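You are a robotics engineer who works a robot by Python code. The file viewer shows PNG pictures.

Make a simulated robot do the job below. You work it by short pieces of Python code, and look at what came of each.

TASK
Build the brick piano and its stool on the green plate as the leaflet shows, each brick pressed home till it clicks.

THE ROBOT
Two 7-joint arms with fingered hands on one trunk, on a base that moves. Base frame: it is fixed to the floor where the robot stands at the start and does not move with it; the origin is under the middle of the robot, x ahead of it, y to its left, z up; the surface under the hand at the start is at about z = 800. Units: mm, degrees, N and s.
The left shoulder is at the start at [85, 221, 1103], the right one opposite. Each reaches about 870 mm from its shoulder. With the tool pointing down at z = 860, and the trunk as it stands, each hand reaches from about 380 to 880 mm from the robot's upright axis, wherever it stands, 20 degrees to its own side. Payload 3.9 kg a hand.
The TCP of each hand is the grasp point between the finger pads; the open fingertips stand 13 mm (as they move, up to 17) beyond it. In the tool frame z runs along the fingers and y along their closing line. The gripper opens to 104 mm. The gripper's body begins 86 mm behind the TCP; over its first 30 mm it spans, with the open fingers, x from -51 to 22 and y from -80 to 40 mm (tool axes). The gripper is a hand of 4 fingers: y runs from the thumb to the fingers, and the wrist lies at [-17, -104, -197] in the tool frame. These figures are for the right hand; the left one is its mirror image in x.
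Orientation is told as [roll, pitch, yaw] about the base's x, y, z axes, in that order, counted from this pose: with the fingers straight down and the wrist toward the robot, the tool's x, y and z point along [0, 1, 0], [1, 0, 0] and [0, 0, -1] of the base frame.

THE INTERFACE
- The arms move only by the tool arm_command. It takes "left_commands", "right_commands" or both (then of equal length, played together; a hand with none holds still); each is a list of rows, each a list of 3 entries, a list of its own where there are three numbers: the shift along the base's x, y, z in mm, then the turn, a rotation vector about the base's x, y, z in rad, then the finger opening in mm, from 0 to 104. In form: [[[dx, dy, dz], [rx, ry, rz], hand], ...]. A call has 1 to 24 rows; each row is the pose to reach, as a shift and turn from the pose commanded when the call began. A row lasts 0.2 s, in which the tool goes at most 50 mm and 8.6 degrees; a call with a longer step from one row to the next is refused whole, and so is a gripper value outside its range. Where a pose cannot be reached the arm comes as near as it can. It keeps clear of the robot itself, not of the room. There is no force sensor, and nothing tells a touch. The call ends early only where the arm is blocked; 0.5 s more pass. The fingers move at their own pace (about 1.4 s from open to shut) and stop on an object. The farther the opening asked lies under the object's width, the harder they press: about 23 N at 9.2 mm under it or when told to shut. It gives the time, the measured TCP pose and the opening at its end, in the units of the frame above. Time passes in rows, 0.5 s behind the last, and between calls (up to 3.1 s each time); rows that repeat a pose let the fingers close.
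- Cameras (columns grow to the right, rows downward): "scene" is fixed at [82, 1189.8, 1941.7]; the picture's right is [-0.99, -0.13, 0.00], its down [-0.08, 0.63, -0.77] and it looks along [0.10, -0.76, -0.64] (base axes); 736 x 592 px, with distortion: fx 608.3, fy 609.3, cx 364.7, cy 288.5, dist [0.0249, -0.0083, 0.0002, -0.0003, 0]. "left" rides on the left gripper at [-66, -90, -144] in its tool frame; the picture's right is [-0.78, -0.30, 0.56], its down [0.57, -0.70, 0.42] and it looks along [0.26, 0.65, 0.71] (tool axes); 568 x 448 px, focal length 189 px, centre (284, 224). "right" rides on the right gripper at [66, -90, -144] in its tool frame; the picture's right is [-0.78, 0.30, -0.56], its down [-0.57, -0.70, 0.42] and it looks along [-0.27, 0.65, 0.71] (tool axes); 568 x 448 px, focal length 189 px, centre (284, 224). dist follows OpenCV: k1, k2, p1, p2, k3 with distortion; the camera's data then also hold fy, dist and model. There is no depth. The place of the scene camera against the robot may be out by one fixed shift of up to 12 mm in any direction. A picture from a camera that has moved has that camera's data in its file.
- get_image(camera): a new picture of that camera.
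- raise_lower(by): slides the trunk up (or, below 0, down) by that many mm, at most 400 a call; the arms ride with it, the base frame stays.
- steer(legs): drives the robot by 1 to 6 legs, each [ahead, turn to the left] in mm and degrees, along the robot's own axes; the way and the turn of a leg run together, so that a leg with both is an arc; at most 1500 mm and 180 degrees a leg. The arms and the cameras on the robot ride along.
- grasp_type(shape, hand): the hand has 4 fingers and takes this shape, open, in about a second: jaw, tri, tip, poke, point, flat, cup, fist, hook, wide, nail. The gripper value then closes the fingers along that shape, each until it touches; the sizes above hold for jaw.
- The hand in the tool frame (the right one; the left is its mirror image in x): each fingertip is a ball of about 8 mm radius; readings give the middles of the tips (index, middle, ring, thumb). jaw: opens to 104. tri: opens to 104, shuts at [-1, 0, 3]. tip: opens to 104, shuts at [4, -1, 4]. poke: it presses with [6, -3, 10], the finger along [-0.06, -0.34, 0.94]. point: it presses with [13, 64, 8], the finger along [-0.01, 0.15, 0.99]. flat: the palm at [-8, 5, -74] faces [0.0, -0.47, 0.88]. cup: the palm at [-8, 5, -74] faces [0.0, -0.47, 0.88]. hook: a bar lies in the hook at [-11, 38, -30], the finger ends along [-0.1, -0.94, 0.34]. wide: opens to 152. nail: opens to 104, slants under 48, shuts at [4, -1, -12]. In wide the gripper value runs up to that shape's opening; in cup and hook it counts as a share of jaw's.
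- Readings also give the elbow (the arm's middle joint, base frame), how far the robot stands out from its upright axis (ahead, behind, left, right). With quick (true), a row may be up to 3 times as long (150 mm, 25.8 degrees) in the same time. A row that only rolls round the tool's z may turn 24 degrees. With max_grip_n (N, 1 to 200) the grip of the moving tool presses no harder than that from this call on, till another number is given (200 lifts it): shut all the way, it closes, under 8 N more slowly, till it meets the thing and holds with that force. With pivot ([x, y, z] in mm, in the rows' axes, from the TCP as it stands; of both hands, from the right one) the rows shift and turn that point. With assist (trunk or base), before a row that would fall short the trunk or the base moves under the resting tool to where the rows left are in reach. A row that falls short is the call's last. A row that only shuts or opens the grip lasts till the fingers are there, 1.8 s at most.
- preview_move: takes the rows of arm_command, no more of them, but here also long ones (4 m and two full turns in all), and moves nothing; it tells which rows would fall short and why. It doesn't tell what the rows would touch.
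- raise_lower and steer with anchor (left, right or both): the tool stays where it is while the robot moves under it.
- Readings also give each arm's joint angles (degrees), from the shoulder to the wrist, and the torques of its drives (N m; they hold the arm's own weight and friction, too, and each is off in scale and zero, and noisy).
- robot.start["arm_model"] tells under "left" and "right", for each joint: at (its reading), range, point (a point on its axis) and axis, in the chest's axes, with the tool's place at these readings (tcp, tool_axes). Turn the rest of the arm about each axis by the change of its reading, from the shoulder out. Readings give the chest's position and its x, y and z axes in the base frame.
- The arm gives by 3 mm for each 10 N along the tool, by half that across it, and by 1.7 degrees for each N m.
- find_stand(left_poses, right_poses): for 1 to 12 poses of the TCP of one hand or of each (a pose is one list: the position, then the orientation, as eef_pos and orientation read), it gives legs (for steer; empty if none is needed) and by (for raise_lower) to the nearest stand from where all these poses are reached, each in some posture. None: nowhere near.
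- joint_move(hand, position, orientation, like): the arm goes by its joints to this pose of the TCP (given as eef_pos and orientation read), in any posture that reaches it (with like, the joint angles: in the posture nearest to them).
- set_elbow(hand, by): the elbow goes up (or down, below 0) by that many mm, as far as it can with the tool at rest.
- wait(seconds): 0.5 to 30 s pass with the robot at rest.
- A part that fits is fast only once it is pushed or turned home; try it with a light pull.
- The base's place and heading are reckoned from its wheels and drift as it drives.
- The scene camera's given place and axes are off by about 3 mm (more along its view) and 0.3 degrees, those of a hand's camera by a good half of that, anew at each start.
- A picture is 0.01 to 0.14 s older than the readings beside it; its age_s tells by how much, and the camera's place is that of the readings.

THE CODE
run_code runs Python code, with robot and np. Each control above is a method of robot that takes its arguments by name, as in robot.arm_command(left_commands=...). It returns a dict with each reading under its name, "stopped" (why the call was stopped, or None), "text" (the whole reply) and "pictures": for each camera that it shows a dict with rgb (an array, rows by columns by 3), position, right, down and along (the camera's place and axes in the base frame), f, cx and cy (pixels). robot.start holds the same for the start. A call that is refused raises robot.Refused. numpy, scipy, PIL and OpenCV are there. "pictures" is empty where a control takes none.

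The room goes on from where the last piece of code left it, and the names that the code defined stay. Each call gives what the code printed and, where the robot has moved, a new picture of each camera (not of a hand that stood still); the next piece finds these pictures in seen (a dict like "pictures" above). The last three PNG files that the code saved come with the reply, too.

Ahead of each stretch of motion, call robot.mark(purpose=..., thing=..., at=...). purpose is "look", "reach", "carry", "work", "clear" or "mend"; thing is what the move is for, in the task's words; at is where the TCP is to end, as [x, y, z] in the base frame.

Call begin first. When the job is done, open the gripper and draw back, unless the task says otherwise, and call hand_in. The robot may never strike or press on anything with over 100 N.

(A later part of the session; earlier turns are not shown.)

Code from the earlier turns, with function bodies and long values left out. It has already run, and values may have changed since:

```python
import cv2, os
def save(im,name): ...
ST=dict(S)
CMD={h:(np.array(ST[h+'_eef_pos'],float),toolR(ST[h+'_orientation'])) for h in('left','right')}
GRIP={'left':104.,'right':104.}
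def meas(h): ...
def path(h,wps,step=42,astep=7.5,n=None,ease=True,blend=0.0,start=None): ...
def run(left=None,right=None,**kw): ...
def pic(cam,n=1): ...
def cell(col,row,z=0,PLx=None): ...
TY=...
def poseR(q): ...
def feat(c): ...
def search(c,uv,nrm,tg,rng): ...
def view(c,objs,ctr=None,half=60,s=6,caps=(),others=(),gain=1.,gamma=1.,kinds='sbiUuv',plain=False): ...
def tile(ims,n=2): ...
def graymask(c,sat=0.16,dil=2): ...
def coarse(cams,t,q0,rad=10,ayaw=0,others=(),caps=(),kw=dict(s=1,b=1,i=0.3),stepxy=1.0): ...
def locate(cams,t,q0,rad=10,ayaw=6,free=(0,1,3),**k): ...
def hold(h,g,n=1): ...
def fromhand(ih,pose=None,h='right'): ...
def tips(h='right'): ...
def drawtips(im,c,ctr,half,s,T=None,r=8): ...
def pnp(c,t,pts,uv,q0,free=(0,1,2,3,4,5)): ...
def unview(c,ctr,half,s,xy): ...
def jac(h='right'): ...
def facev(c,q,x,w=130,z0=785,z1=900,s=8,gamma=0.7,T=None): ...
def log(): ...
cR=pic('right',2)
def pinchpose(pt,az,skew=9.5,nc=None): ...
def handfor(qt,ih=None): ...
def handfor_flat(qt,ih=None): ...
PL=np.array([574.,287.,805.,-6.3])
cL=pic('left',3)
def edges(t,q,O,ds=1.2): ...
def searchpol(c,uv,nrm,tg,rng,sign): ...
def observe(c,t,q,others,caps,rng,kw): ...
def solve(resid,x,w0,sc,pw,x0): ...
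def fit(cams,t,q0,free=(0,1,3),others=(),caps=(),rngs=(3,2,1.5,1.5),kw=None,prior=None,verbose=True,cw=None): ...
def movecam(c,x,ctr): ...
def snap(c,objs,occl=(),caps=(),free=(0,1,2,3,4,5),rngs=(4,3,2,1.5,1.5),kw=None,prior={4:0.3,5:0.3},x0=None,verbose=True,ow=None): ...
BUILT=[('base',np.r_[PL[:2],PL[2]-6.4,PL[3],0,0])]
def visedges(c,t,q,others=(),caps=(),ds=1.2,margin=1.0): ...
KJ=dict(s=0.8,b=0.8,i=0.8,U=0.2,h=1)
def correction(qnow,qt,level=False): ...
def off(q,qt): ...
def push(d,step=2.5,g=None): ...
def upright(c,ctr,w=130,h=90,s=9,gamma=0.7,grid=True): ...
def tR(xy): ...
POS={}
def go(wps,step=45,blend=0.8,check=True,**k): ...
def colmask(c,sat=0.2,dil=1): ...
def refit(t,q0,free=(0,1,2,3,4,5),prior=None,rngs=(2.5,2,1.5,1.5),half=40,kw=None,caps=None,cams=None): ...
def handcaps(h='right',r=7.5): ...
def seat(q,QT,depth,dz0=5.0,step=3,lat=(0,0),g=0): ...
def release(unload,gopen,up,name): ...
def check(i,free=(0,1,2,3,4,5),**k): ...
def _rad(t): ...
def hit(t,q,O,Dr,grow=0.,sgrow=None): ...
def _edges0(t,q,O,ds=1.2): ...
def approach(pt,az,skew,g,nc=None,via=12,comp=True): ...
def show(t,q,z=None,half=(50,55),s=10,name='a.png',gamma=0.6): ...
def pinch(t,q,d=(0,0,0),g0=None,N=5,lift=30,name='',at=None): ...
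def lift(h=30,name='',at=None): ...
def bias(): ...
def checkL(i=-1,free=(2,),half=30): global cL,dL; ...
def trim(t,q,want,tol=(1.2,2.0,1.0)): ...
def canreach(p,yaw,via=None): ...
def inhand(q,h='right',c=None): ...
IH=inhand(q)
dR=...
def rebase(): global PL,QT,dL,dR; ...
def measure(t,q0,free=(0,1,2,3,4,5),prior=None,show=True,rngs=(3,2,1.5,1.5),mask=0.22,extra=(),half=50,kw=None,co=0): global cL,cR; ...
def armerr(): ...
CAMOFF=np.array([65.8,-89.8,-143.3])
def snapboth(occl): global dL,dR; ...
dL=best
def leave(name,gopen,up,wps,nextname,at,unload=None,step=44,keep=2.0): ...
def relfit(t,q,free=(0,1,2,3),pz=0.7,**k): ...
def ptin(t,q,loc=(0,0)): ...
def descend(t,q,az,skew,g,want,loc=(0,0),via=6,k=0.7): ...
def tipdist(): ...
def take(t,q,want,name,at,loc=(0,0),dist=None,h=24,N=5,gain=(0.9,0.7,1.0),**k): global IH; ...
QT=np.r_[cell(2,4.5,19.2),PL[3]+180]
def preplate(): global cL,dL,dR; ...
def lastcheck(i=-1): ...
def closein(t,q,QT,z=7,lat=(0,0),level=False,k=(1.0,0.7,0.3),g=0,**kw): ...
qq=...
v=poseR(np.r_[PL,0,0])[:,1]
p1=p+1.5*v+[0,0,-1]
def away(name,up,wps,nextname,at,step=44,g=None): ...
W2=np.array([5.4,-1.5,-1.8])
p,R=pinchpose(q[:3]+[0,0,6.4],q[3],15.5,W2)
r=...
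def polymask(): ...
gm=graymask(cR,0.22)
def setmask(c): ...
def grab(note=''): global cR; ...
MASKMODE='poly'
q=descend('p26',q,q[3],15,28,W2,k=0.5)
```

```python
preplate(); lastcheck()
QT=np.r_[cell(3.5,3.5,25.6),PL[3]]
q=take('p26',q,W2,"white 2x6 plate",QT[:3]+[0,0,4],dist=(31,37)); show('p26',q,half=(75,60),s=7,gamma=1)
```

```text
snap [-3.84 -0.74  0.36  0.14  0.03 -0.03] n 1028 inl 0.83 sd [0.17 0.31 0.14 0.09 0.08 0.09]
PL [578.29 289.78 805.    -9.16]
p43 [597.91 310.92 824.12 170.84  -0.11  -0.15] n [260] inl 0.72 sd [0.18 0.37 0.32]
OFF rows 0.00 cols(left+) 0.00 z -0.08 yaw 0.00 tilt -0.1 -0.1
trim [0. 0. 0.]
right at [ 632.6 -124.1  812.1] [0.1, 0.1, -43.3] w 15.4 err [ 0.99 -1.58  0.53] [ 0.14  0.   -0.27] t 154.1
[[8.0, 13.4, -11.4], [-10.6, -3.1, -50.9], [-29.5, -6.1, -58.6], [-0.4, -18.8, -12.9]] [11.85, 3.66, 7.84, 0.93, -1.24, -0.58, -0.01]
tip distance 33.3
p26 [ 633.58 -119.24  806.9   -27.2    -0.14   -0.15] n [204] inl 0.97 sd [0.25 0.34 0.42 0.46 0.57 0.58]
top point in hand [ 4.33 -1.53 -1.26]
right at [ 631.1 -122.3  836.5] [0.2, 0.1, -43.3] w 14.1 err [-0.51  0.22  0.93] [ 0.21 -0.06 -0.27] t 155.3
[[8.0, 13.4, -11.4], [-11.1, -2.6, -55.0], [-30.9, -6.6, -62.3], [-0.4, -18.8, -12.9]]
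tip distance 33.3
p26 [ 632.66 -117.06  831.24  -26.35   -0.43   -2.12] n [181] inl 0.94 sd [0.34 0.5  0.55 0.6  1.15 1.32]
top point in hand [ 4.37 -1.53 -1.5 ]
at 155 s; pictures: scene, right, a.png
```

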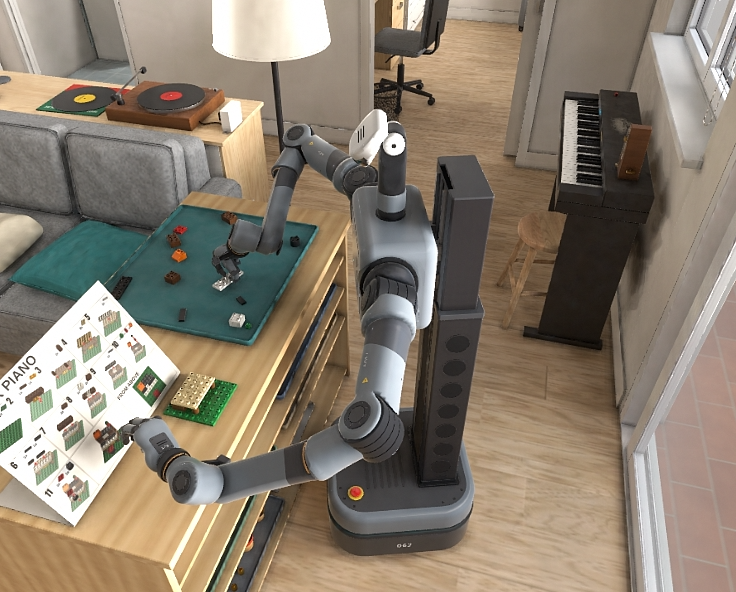

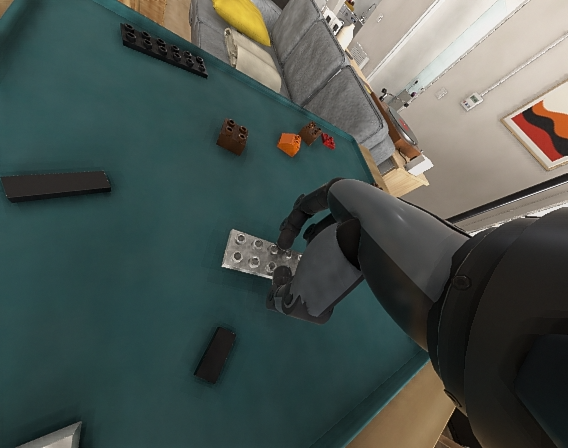

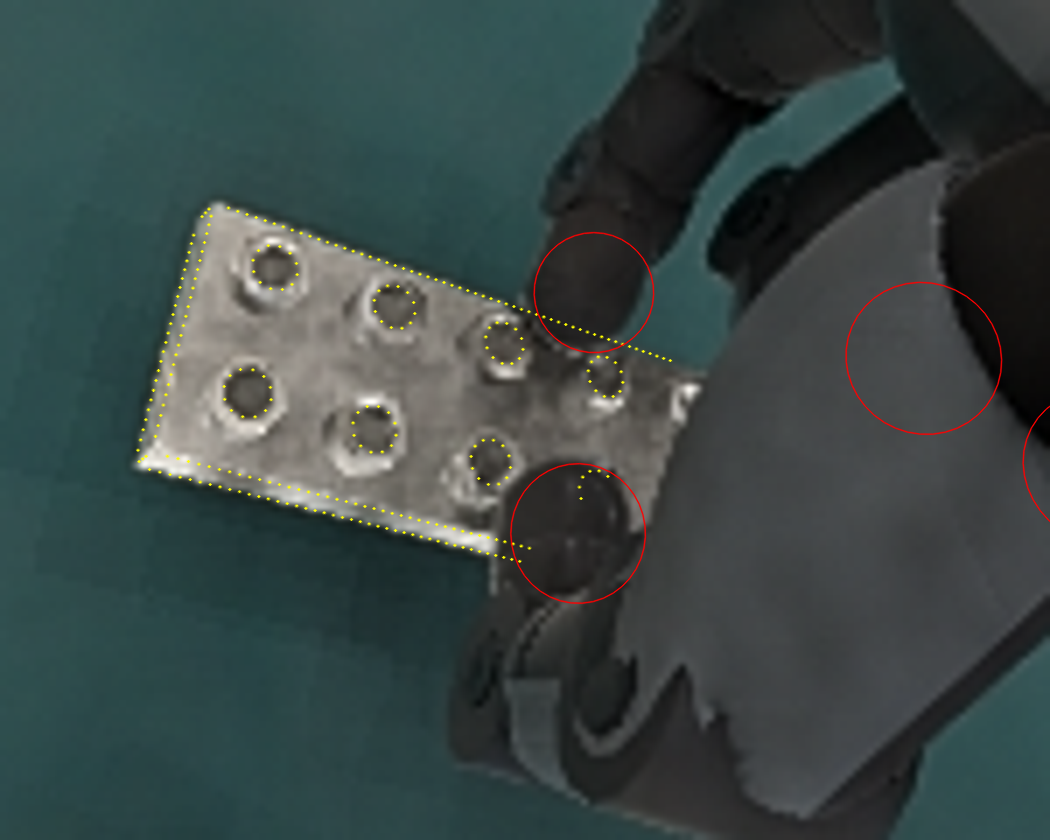

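```python
def measure(t,q0,free=(0,1,2,3,4,5),prior=None,show=True,rngs=(3,2,1.5,1.5),mask=None,extra=(),half=50,kw=None,co=0,gam=(0.7,0.9),pre=False):
    global cR,cL
    grab(); q0=np.r_[q0,0,0][:6]; cL=pic('left',3)
    snapboth([(t,q0)])
    if pre: q0=fit([dR],t,q0,free=free,caps=handcaps(),others=BUILT,rngs=(3,2,1.5),prior={2:1,4:1,5:1},verbose=False)
    if co: q0=coarse([dR,dL],t,q0,co,0,others=BUILT,caps=handcaps())
    q=fit([dR,dL],t,q0,free=free,caps=handcaps(),kw=kw or KJ,others=BUILT,prior=prior,rngs=rngs)
    if show:
        s=int(300/half)
        a=[view(dR,[(t,q)],half=half,s=s,gamma=gam[0],kinds='sbih',others=BUILT),view(dL,[(t,q)],half=half,s=s,kinds='sbiU',others=BUILT,gamma=gam[1])]
        b=[view(dR,[],ctr=q[:3]+[0,0,TY[t][3]/2],half=half,s=s,gamma=gam[0]),view(dL,[],ctr=q[:3]+[0,0,TY[t][3]/2],half=half,s=s,gamma=gam[1])]
        save(tile(a+b),'a.png')
    return q
def held():
    """the held piece in the plate's frame, by the hand camera's place"""
    R=meas('right')[1]; q=fromhand(IH,(dR['position']-R@CAMOFF,R)); return q
def hovermeasure(t,**k):
    global cL
    grab(); cL=pic('left',3); R=meas('right')[1]; q=fromhand(IH,(cR['position']-R@CAMOFF,R))
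    snapboth([(t,q)]); q=held(); q[3]+=dR['x'][3]
    q=measure(t,q,**k); off(q,QT); print('armerr',armerr()); return q
p,R=handfor_flat(QT); p=p+[0.8,1.5,13]; print(p)
r=go([((625,-90,866),-42,0),((590,120,876),-33,0),(p+[0,-25,22],R,0),(p+[0,0,8],R,0),(p,R,0)],step=40)
q=hovermeasure('p26',half=60,gam=(1.5,2.5))
```

```text
[578.31 286.79 848.49]
right at [578.6 287.5 849.9] [0.2, -0.3, -26.4] w 14.2 err [0.29 0.71 1.41] [ 0.05 -0.36 -0.28] t 158.4
[[8.0, 13.4, -11.4], [-11.2, -1.3, -55.4], [-29.8, -5.5, -62.7], [-0.4, -18.8, -12.9]] [94.7, 2.1, -91.4, 79.3, 66.9, -97.3, 135.4]
snap [-2.65 -1.65 -0.03 -0.12 -0.02  0.04] n 409 inl 0.95 sd [0.11 0.16 0.32 0.11 0.13 0.12]
snap [-1.65 -0.83  0.39 -0.06  0.01  0.  ] n 928 inl 0.82 sd [0.17 0.32 0.15 0.09 0.08 0.09]
snap [-2.66 -1.65 -0.03 -0.12 -0.02  0.04] n 413 inl 0.95 sd [0.11 0.15 0.31 0.11 0.13 0.12]
snap [-1.67 -0.79  0.41 -0.06  0.01  0.01] n 926 inl 0.82 sd [0.17 0.32 0.15 0.09 0.08 0.09]
p26 [577.68 291.63 843.7   -9.48   0.21  -1.69] n [186, 148] inl 0.83 sd [0.18 0.18 0.21 0.33 0.26 0.69]
OFF rows -0.90 cols(left+) 1.73 z 13.10 yaw -0.32 tilt 0.2 -1.7
armerr [1.12 0.98 1.03]
at 158 s; pictures: scene, right, a.png
```

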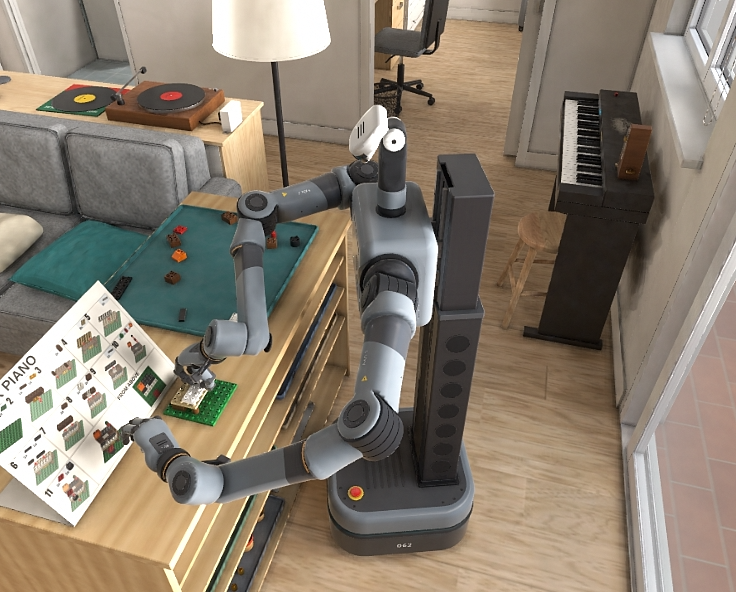

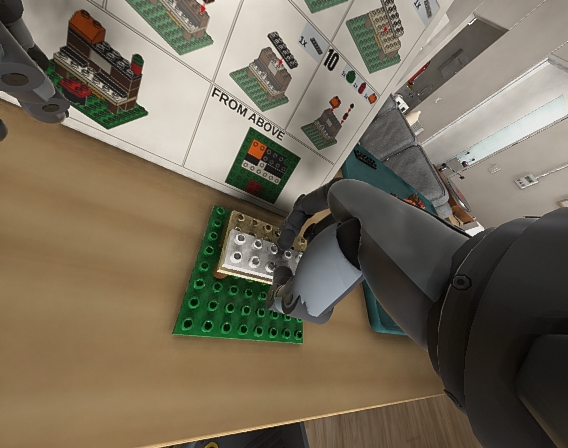

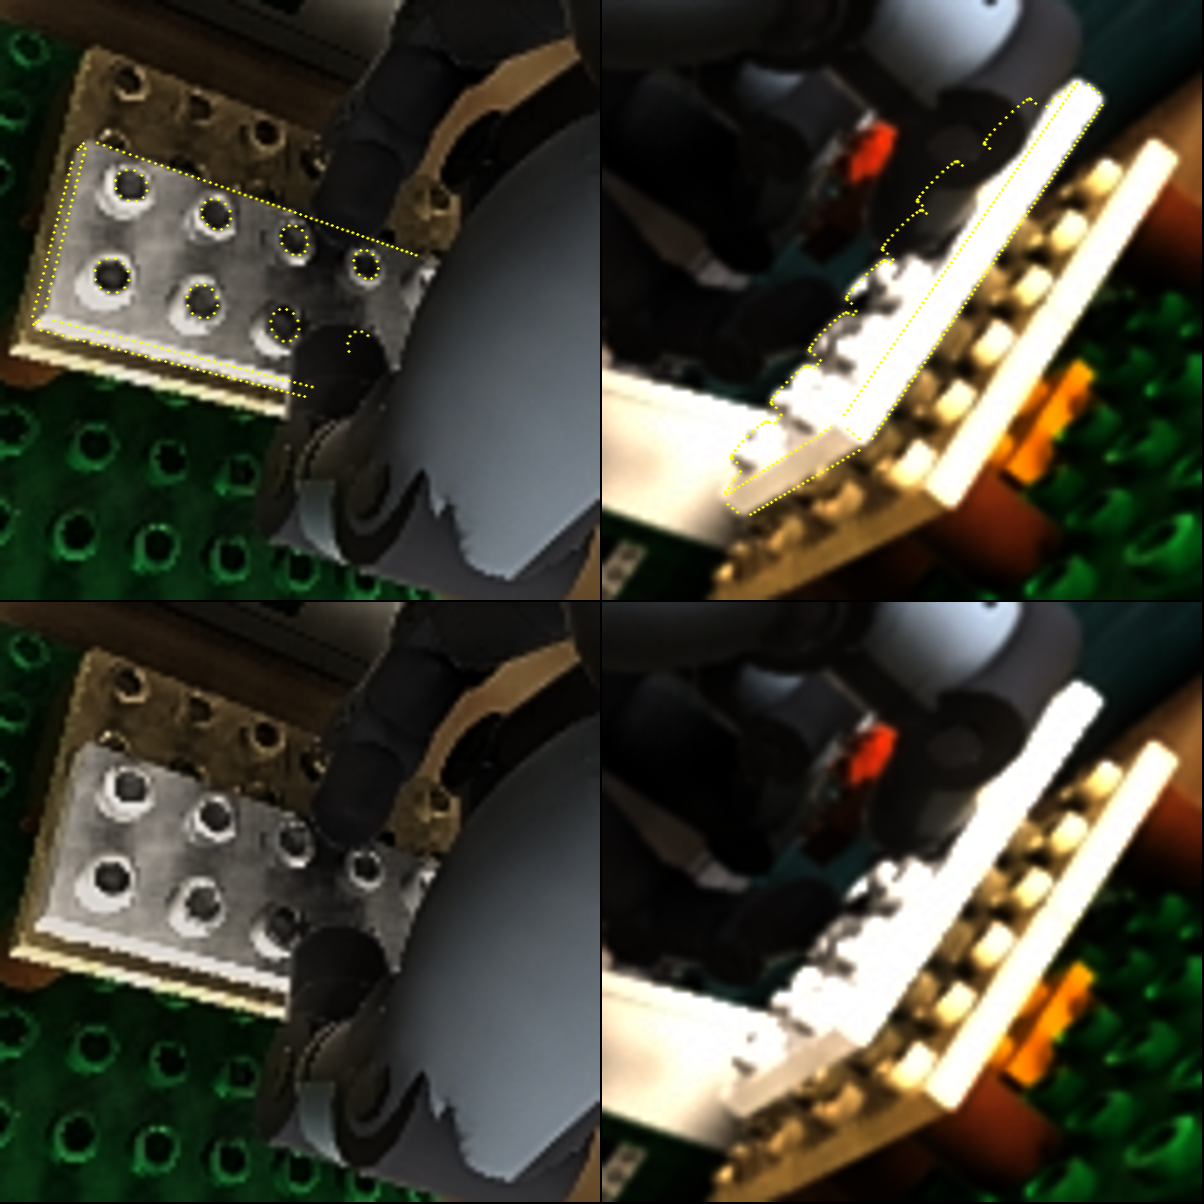

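```python
q,d=closein('p26',q,QT,z=5.7,k=(0.5,0.5,0.3),half=60,gam=(1.2,2))
```

```text
right at [579.4 285.1 843.2] [0.2, 0.0, -25.6] w 14.2 err [-0.11 -0.34  1.8 ] [ 0.18 -0.09  0.2 ] t 160.0
snap [-1.86 -1.34  0.45 -0.1  -0.02  0.03] n 445 inl 0.93 sd [0.11 0.14 0.29 0.1  0.13 0.12]
snap [-1.44 -1.21  0.28 -0.12 -0.02 -0.01] n 885 inl 0.81 sd [0.17 0.31 0.15 0.09 0.08 0.09]
p26 [578.12 288.31 837.18  -8.85   0.27  -2.12] n [181, 156] inl 0.82 sd [0.2  0.18 0.24 0.35 0.29 0.75]
OFF rows 0.06 cols(left+) -1.47 z 6.58 yaw 0.31 tilt 0.3 -2.1
armerr [-0.02 -0.48  0.94]
at 160 s; pictures: scene, right, a.png
```

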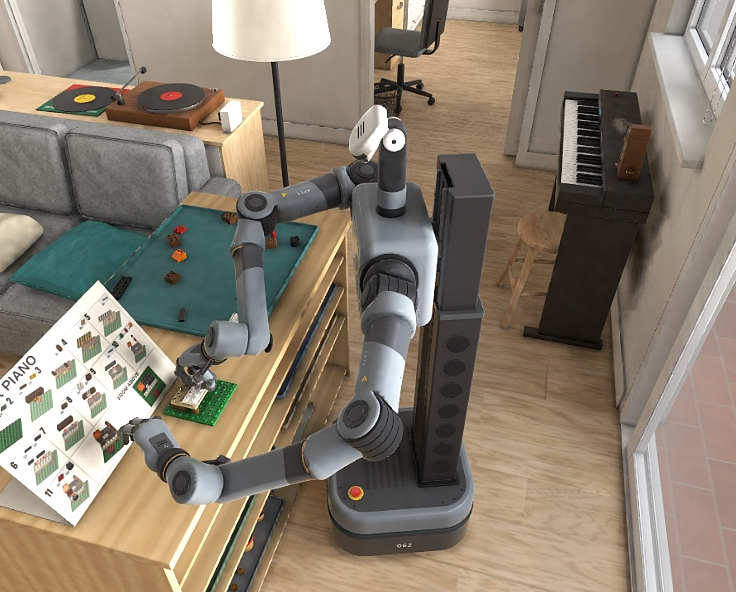

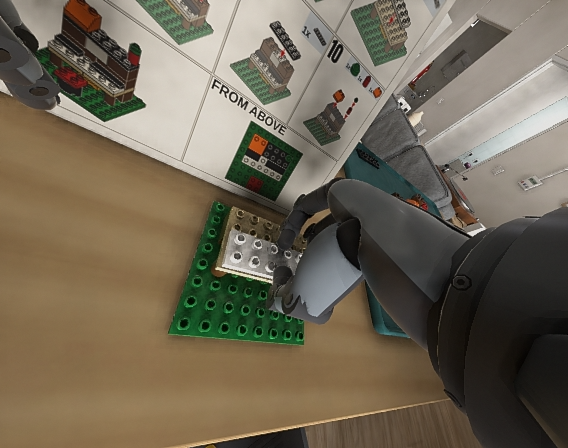

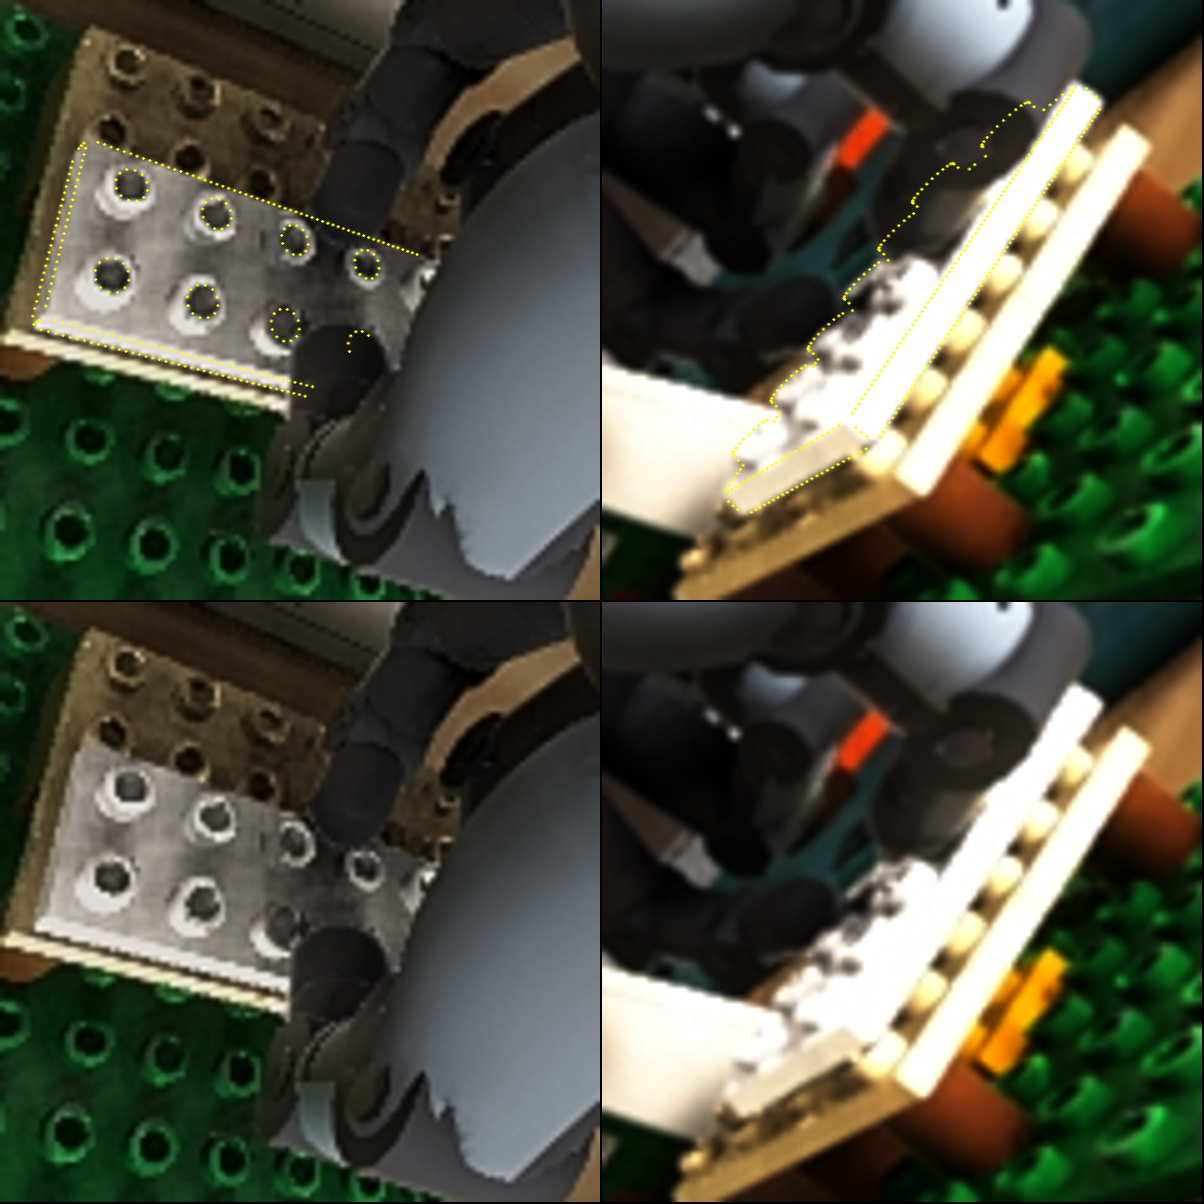

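```python
def finish(t,q,QT,depth,name,lat=(0,0),tol=0.85,z=5.0,n=2,**kw):
    for i in range(n+1):
        d=poseR(np.r_[QT[:4],0,0]).T@(q[:3]-QT[:3])
        if np.hypot(d[0]-lat[0],d[1]-lat[1])<tol and abs(q[3]-QT[3])<1.0 and d[2]<7.5: break
        if i==n: print('NOT PRESSED'); return q
        q,d=closein(t,q,QT,z=min(z,d[2]),lat=lat,k=(0,0,0),**kw)
    robot.mark(purpose="work",thing=name,at=(meas('right')[0]-[0,0,d[2]]).round().tolist())
    seat(q,QT,depth,dz0=min(4.0,d[2]-0.8),step=3.2,lat=lat)
    q=measure(t,np.r_[QT,0,0],**kw); off(q,QT); return q
q=finish('p26',q,QT,22,"white 2x6 plate",half=60,gam=(1.2,2))
```

```text
right at [578.8 286.  841.4] [0.1, -0.1, -26.2] w 14.2 err [-0.86 -0.89  1.58] [ 0.05 -0.13 -0.09] t 160.6
snap [-0.37 -1.5   0.14 -0.17  0.   -0.01] n 430 inl 0.92 sd [0.11 0.14 0.28 0.11 0.12 0.12]
snap [-1.42 -1.27  0.15 -0.15 -0.03  0.01] n 887 inl 0.82 sd [0.17 0.31 0.15 0.1  0.08 0.09]
p26 [578.64 289.64 835.47  -9.51   0.21  -1.81] n [183, 153] inl 0.85 sd [0.2  0.18 0.23 0.36 0.29 0.69]
OFF rows 0.37 cols(left+) -0.08 z 4.87 yaw -0.35 tilt 0.2 -1.8
armerr [-0.88 -0.93  1.25]
right at [577.9 286.4 831.5] [1.3, -0.7, -25.9] w 19.2 err [-1.43 -0.64 18.54] [ 0.87 -1.2  -0.13] t 162.8
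[[9.8, 14.4, -13.8], [-11.2, -1.3, -55.4], [-29.8, -5.5, -62.7], [-1.2, -17.4, -14.8]] [1.96, 0.6, -1.53, -0.82, 2.42, 1.93, -0.31]
snap [-0.89 -2.17  0.07 -0.24 -0.01  0.01] n 415 inl 0.93 sd [0.11 0.14 0.27 0.1  0.12 0.12]
snap [-0.44 -0.37 -0.48 -0.03  0.04 -0.09] n 874 inl 0.85 sd [0.18 0.33 0.16 0.09 0.08 0.09]
p26 [578.15 290.04 831.11  -9.92  -0.31   1.15] n [205, 80] inl 0.71 sd [0.29 0.24 0.4  0.51 0.55 0.74]
OFF rows -0.18 cols(left+) 0.24 z 0.51 yaw -0.76 tilt -0.3 1.1
at 163 s; pictures: scene, right, left, a.png
```

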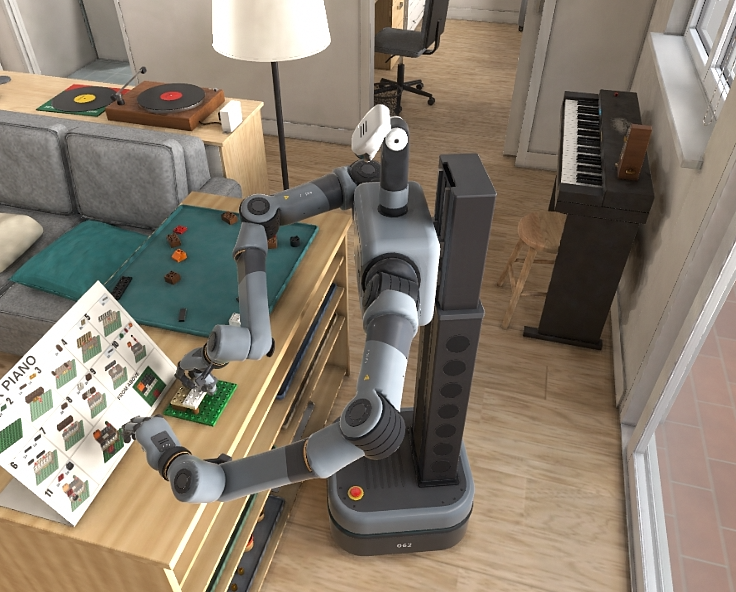

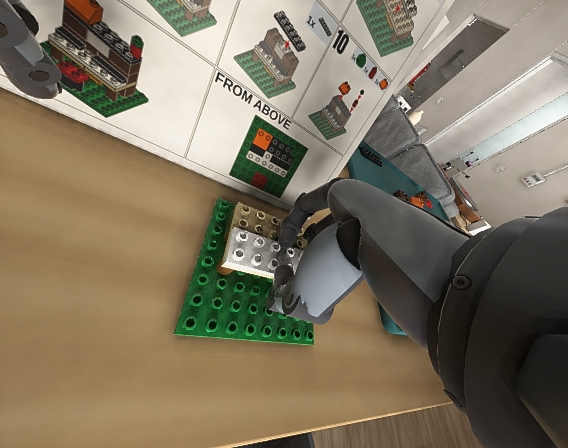

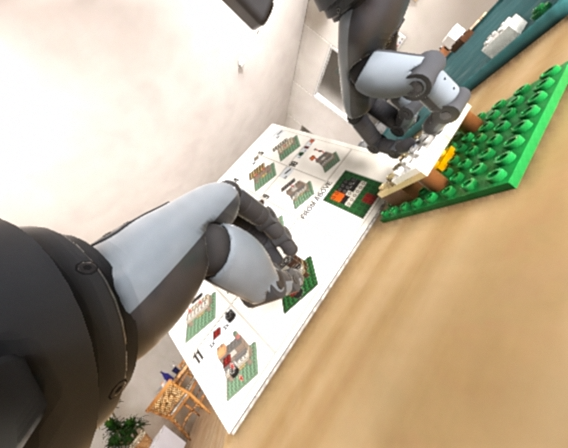

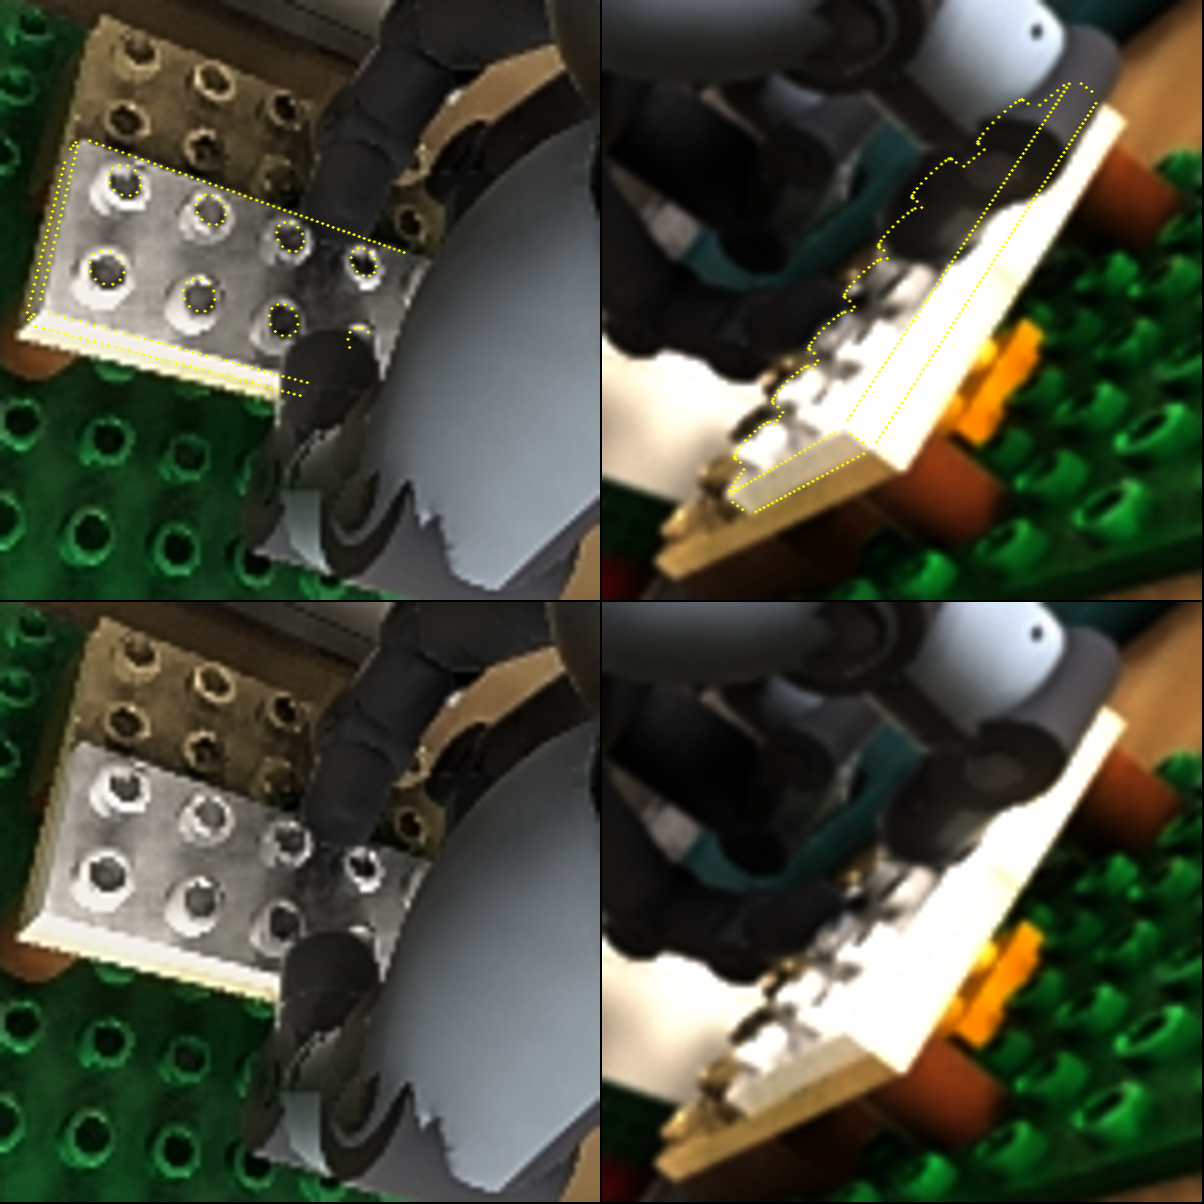

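```python
BUILT.append(('p26',np.r_[QT,0,0]))
q=POS['t12'].copy()
WTILE=np.array([4.8,-1.5,-6.4-6.0])   # top centre in the tool frame with the nails pressed on the floor
p,R=pinchpose(q[:3]+[0,0,6.4],q[3],16,WTILE); print(p)
r=leave("white 2x6 plate",26,15,[((578,250,868),-22,25),((578,100,868),5,25),(p+[0,15,48],28,25),(p+[0,0,19],R,25)],"black 1x2 tile",p,keep=3)
grab(); q=locate([cR],'t12',q,8,8,caps=handcaps()); q=relfit('t12',q); print(ptin('t12',q),armerr()); show('t12',q,half=(45,45),s=11,gamma=0.6)
preplate(); lastcheck()
```

```text
[582.96 -59.25 801.  ]
right at [579.3 286.1 847.6] [0.2, -0.2, -25.7] w 26.4 err [-0.03 -0.94  0.1 ] [ 0.09 -0.27  0.07] t 164.9
right at [584.1 -60.9 820.3] [0.1, 0.1, 32.2] w 25.9 err [ 1.14 -1.65  0.3 ] [0.03 0.14 0.07] t 167.7
[[8.2, 18.8, -12.3], [-11.0, -3.9, -45.9], [-29.8, -6.4, -54.5], [0.8, -21.4, -13.0]] [96.6, 87.7, -132.3, 141.0, 15.5, -37.0, 91.3]
t12 [580.49 -57.72 807.    46.46   0.     0.  ] n [55] inl 0.92 sd [0.48 0.44 2.4 ]
t12 [580.5  -57.73 806.98  46.45   0.     0.  ] n [55] inl 0.90 sd [0.57 0.44 0.46 2.39]
[ 4.72 -2.21  7.66] [ 1.55 -1.47  0.66]
snap [-2.99 -1.38 -0.81 -0.83  0.03 -0.05] n 1037 inl 0.84 sd [0.17 0.32 0.15 0.09 0.08 0.09]
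PL [579.74 289.98 805.    -8.43]
p26 [579.74 289.98 831.16  -8.43  -0.37  -0.17] n [150] inl 0.80 sd [0.22 0.27 0.83]
OFF rows 0.00 cols(left+) 0.00 z 0.56 yaw 0.00 tilt -0.4 -0.2
at 168 s; pictures: scene, right, left, a.png
```

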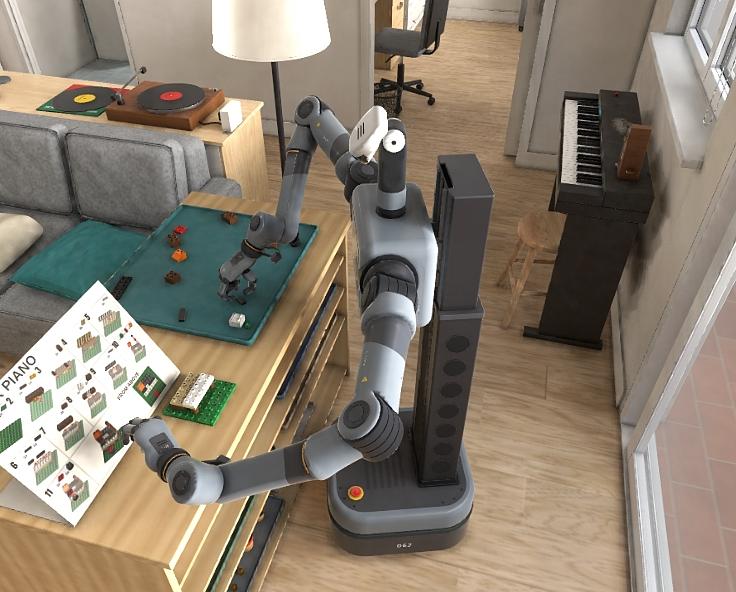

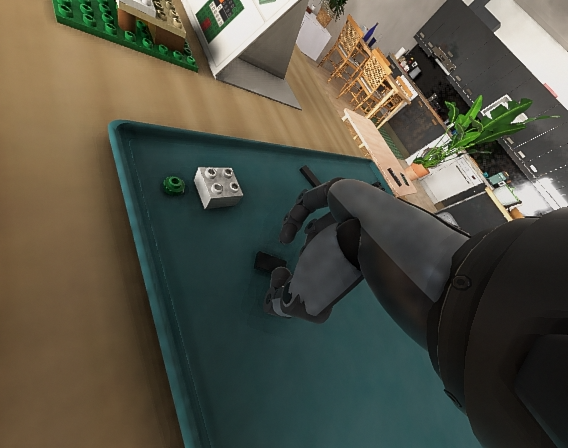

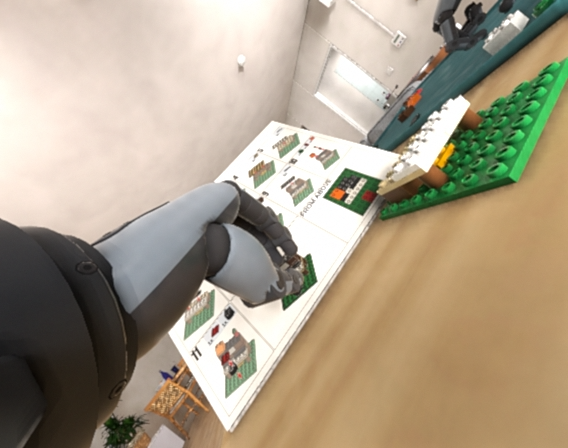

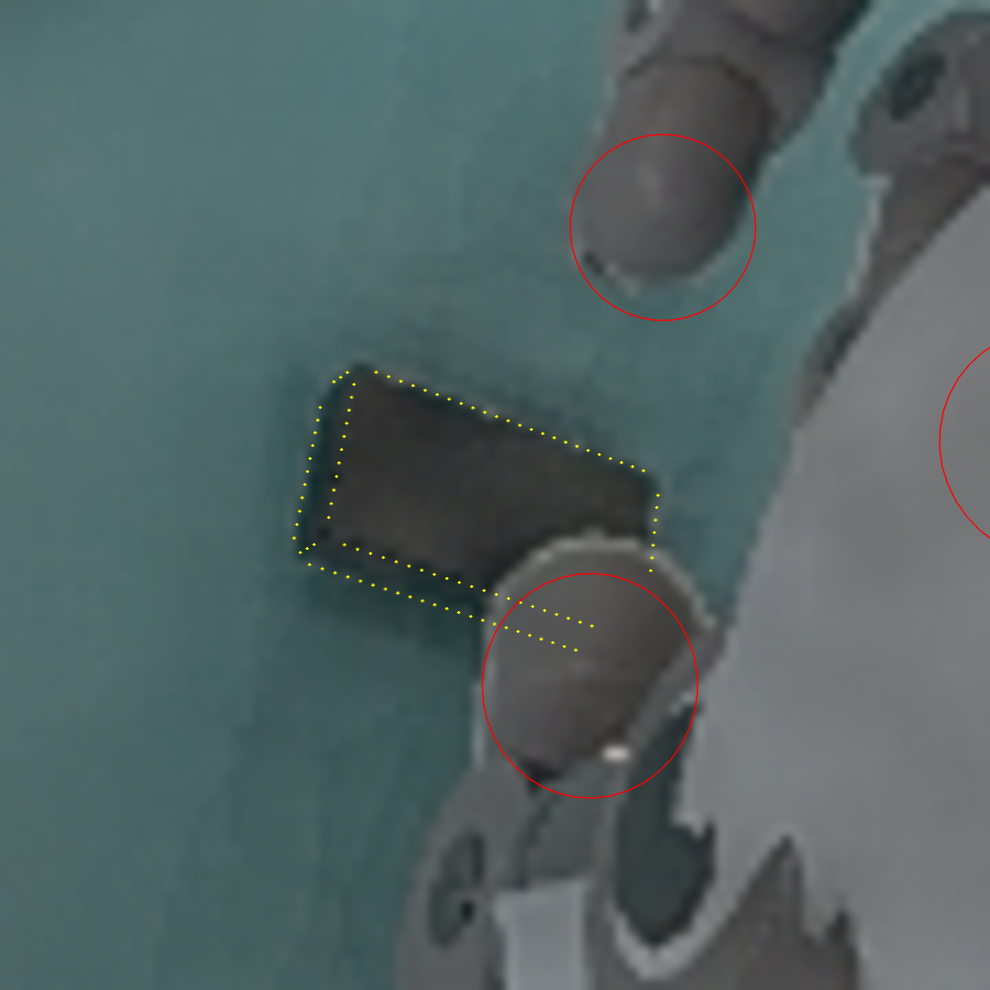

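```python
q[3]=47.5
q=descend('t12',q,47.5,16,25,WTILE,via=10,k=0.5); print(ST['right_joint torques']); show('t12',q,half=(45,45),s=11,gamma=0.6)
```

```text
right at [583.1 -62.9 803.3] [0.0, -0.1, 31.3] w 24.7 err [-0.01 -2.43  3.02] [ 0.05 -0.09 -0.2 ] t 168.9
[[9.0, 18.3, -11.6], [-11.0, -3.9, -45.9], [-29.8, -6.4, -54.5], [0.3, -21.2, -14.2]]
t12 [580.65 -57.25 806.99  44.83   0.     0.  ] n [55] inl 0.76 sd [0.64 0.5  0.47 3.27]
top point in hand [  5.91  -1.05 -10.74] want [  4.8  -1.5 -12.4] armerr [ 0.75 -1.85  2.7 ]
[7.77, 0.72, 5.46, 1.19, -0.56, -0.09, 0.03]
at 169 s; pictures: scene, right, a.png
```

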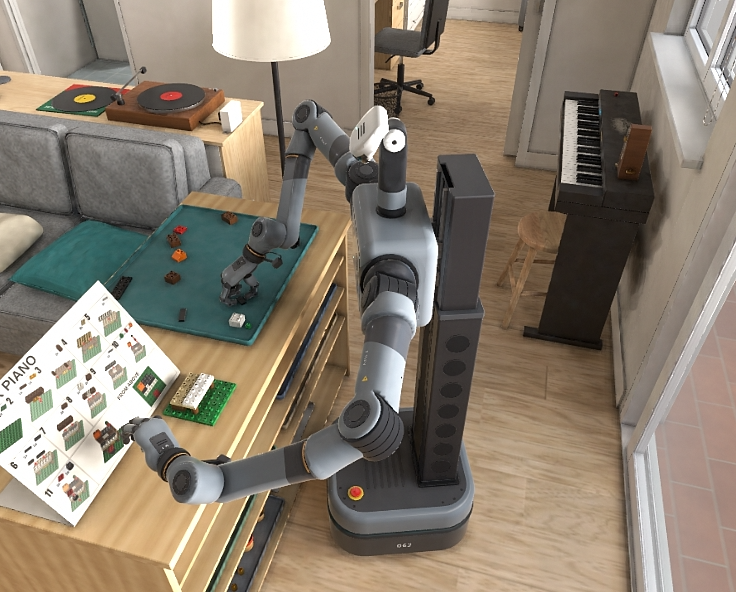

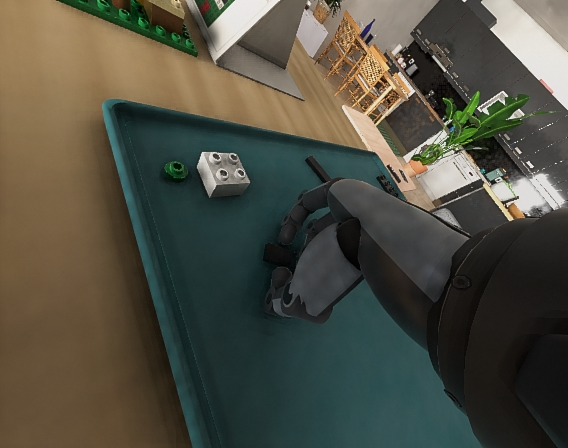

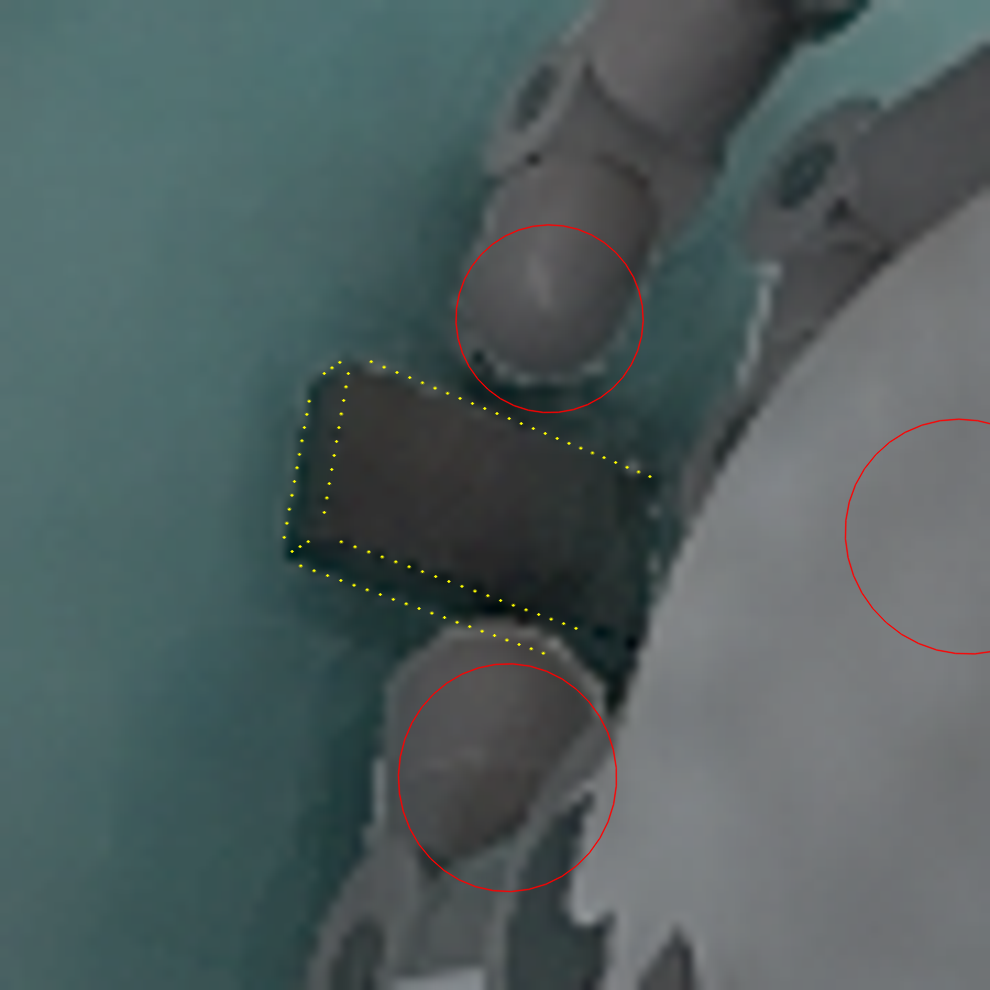

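```python
r=pinch('t12',q,N=5); print(tipdist())
cR=pic('right',5); setmask(cR)
q=fit([cR],'t12',q,free=(0,1,2,3,4,5),caps=handcaps(r=6),rngs=(3,2,1.5,1.5),prior={2:0.7,4:1,5:1}); print(ptin('t12',q))
save(view(cR,[('t12',q)],half=32,s=14,gamma=0.5,kinds='sbih',plain=True),'a.png')
```

```text
right at [583.6 -62.6 802.6] [0.0, -0.1, 31.3] w 14.8 err [ 0.49 -2.13  2.32] [ 0.05 -0.09 -0.2 ] t 169.6
[[7.9, 11.9, -12.3], [-11.0, -3.9, -45.9], [-29.8, -6.4, -54.5], [-0.6, -16.2, -12.8]] [9.1, 0.62, 5.02, 1.01, -0.23, -0.28, -0.07]
29.35745220553037
t12 [581.18 -55.55 806.99  45.05  -0.    -0.  ] n [29] inl 0.64 sd [0.99 0.87 0.47 8.18 0.67 0.67]
[ 6.74  2.18 -9.83]
at 170 s; pictures: scene, right, a.png
```

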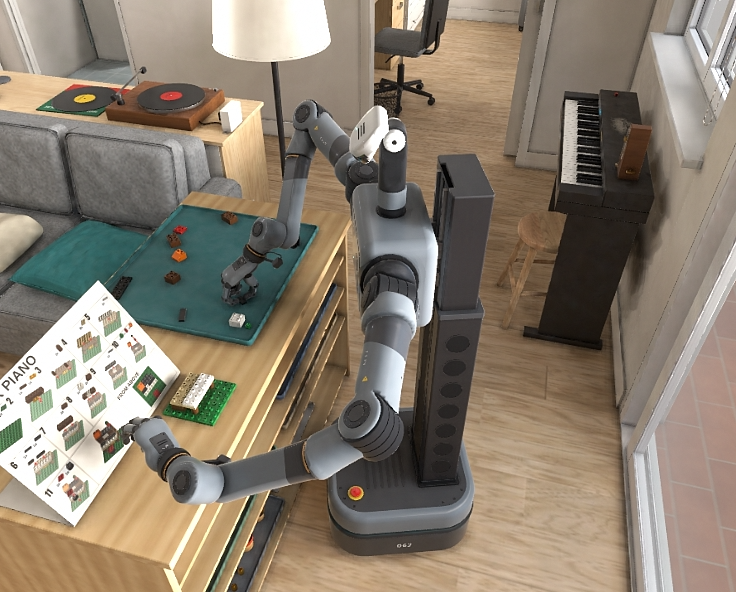

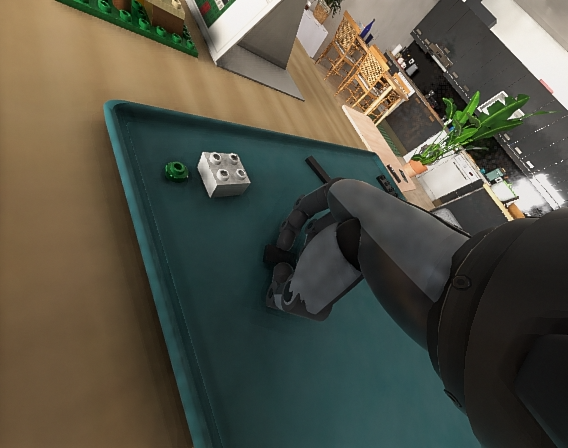

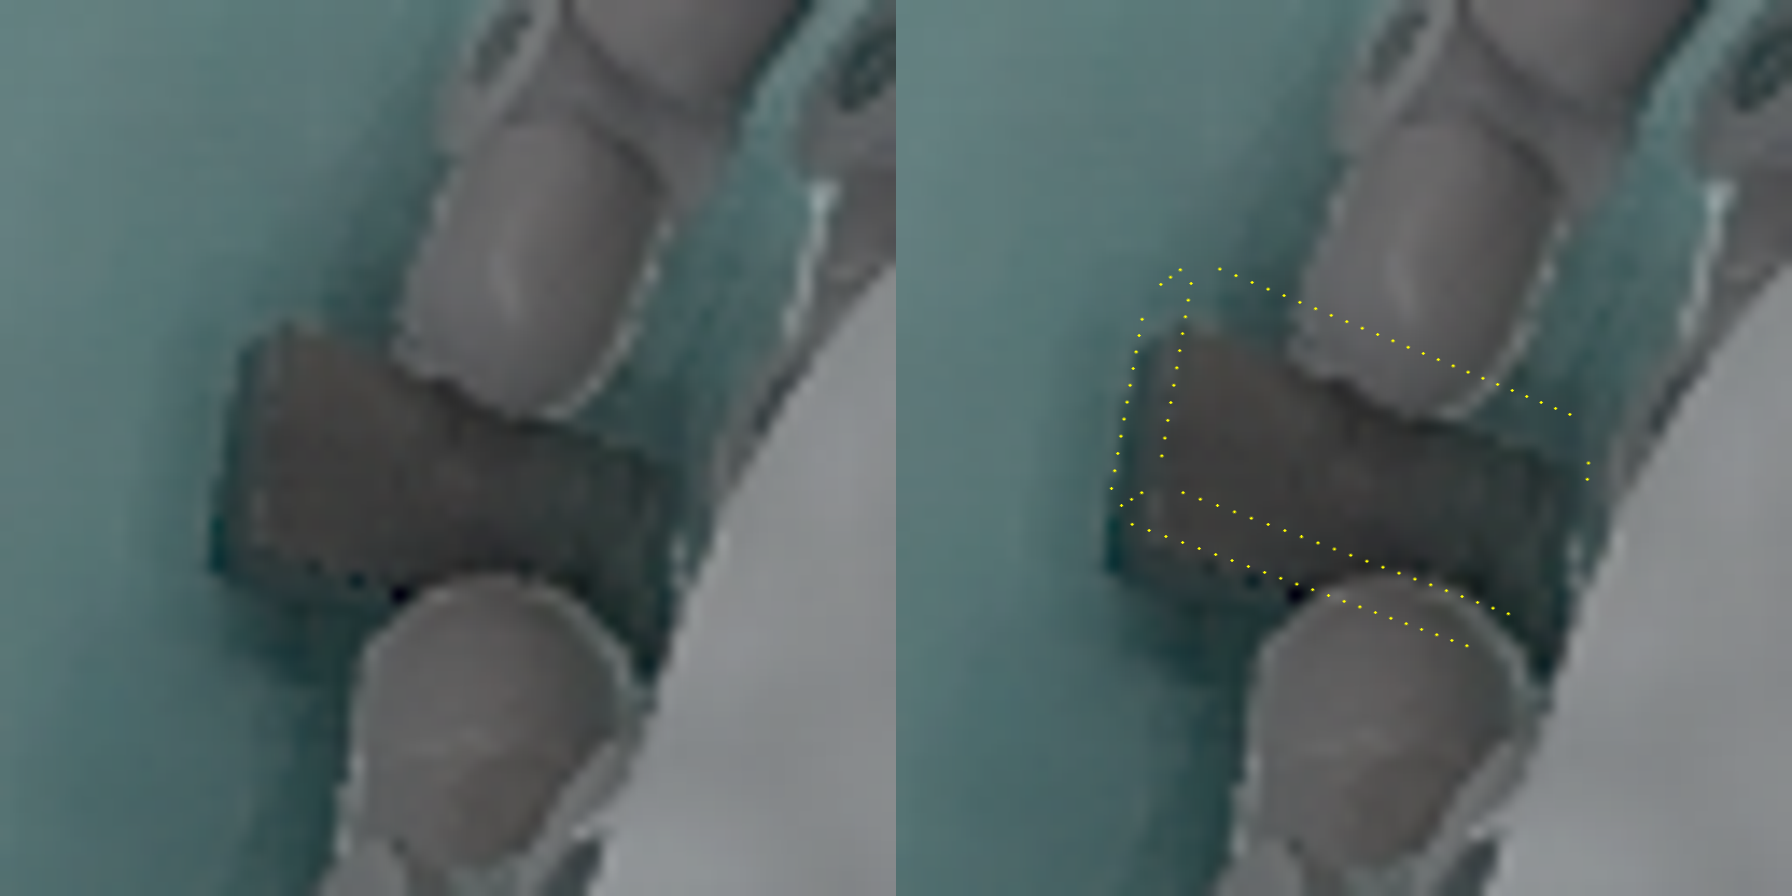

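```python
q=locate([cR],'t12',np.array([580.6,-57.3,807,47,0,0]),3,4,caps=handcaps(r=6)); print(ptin('t12',q)); IH=inhand(q)
QT=np.r_[cell(1.5,4,32),PL[3]]
robot.mark(purpose="carry",thing="black 1x2 tile",at=(QT[:3]+[0,0,0]).round().tolist())
p,R=CMD['right']
r=run(right=[(p+[0,0,z],R,0) for z in (1.5,2.8,3.6,6,13,21,26)]); print(r['right_fingertips'],tipdist())
cR=pic('right',5); setmask(cR)
q=fit([cR],'t12',fromhand(IH,(cR['position']-meas('right')[1]@CAMOFF,meas('right')[1])),free=(0,1,2,3,4,5),caps=handcaps(r=6),rngs=(3,2,1.5,1.5),prior={2:0.7,4:1,5:1}); print(ptin('t12',q))
save(view(cR,[('t12',q)],half=32,s=14,gamma=0.5,kinds='sbih',plain=True),'a.png')
```

```text
t12 [578.23 -58.48 807.    46.6    0.     0.  ] n [32] inl 0.89 sd [0.62 0.55 4.3 ]
[ 5.77 -1.85 -9.85]
right at [582.7 -61.2 826.1] [0.0, 0.0, 31.2] w 8.3 err [-0.41 -0.73 -0.18] [ 0.   0.  -0.3] t 171.3
[[8.5, 10.2, -10.6], [-11.0, -1.7, -54.8], [-30.7, -6.1, -62.3], [-0.6, -16.2, -12.8]] 27.924362123421904
t12 [575.82 -57.92 829.44  41.55   0.02   0.09] n [54] inl 0.83 sd [0.57 0.44 0.47 2.31 0.66 0.67]
[ 6.26 -4.83 -9.84]
at 171 s; pictures: scene, right, a.png
```

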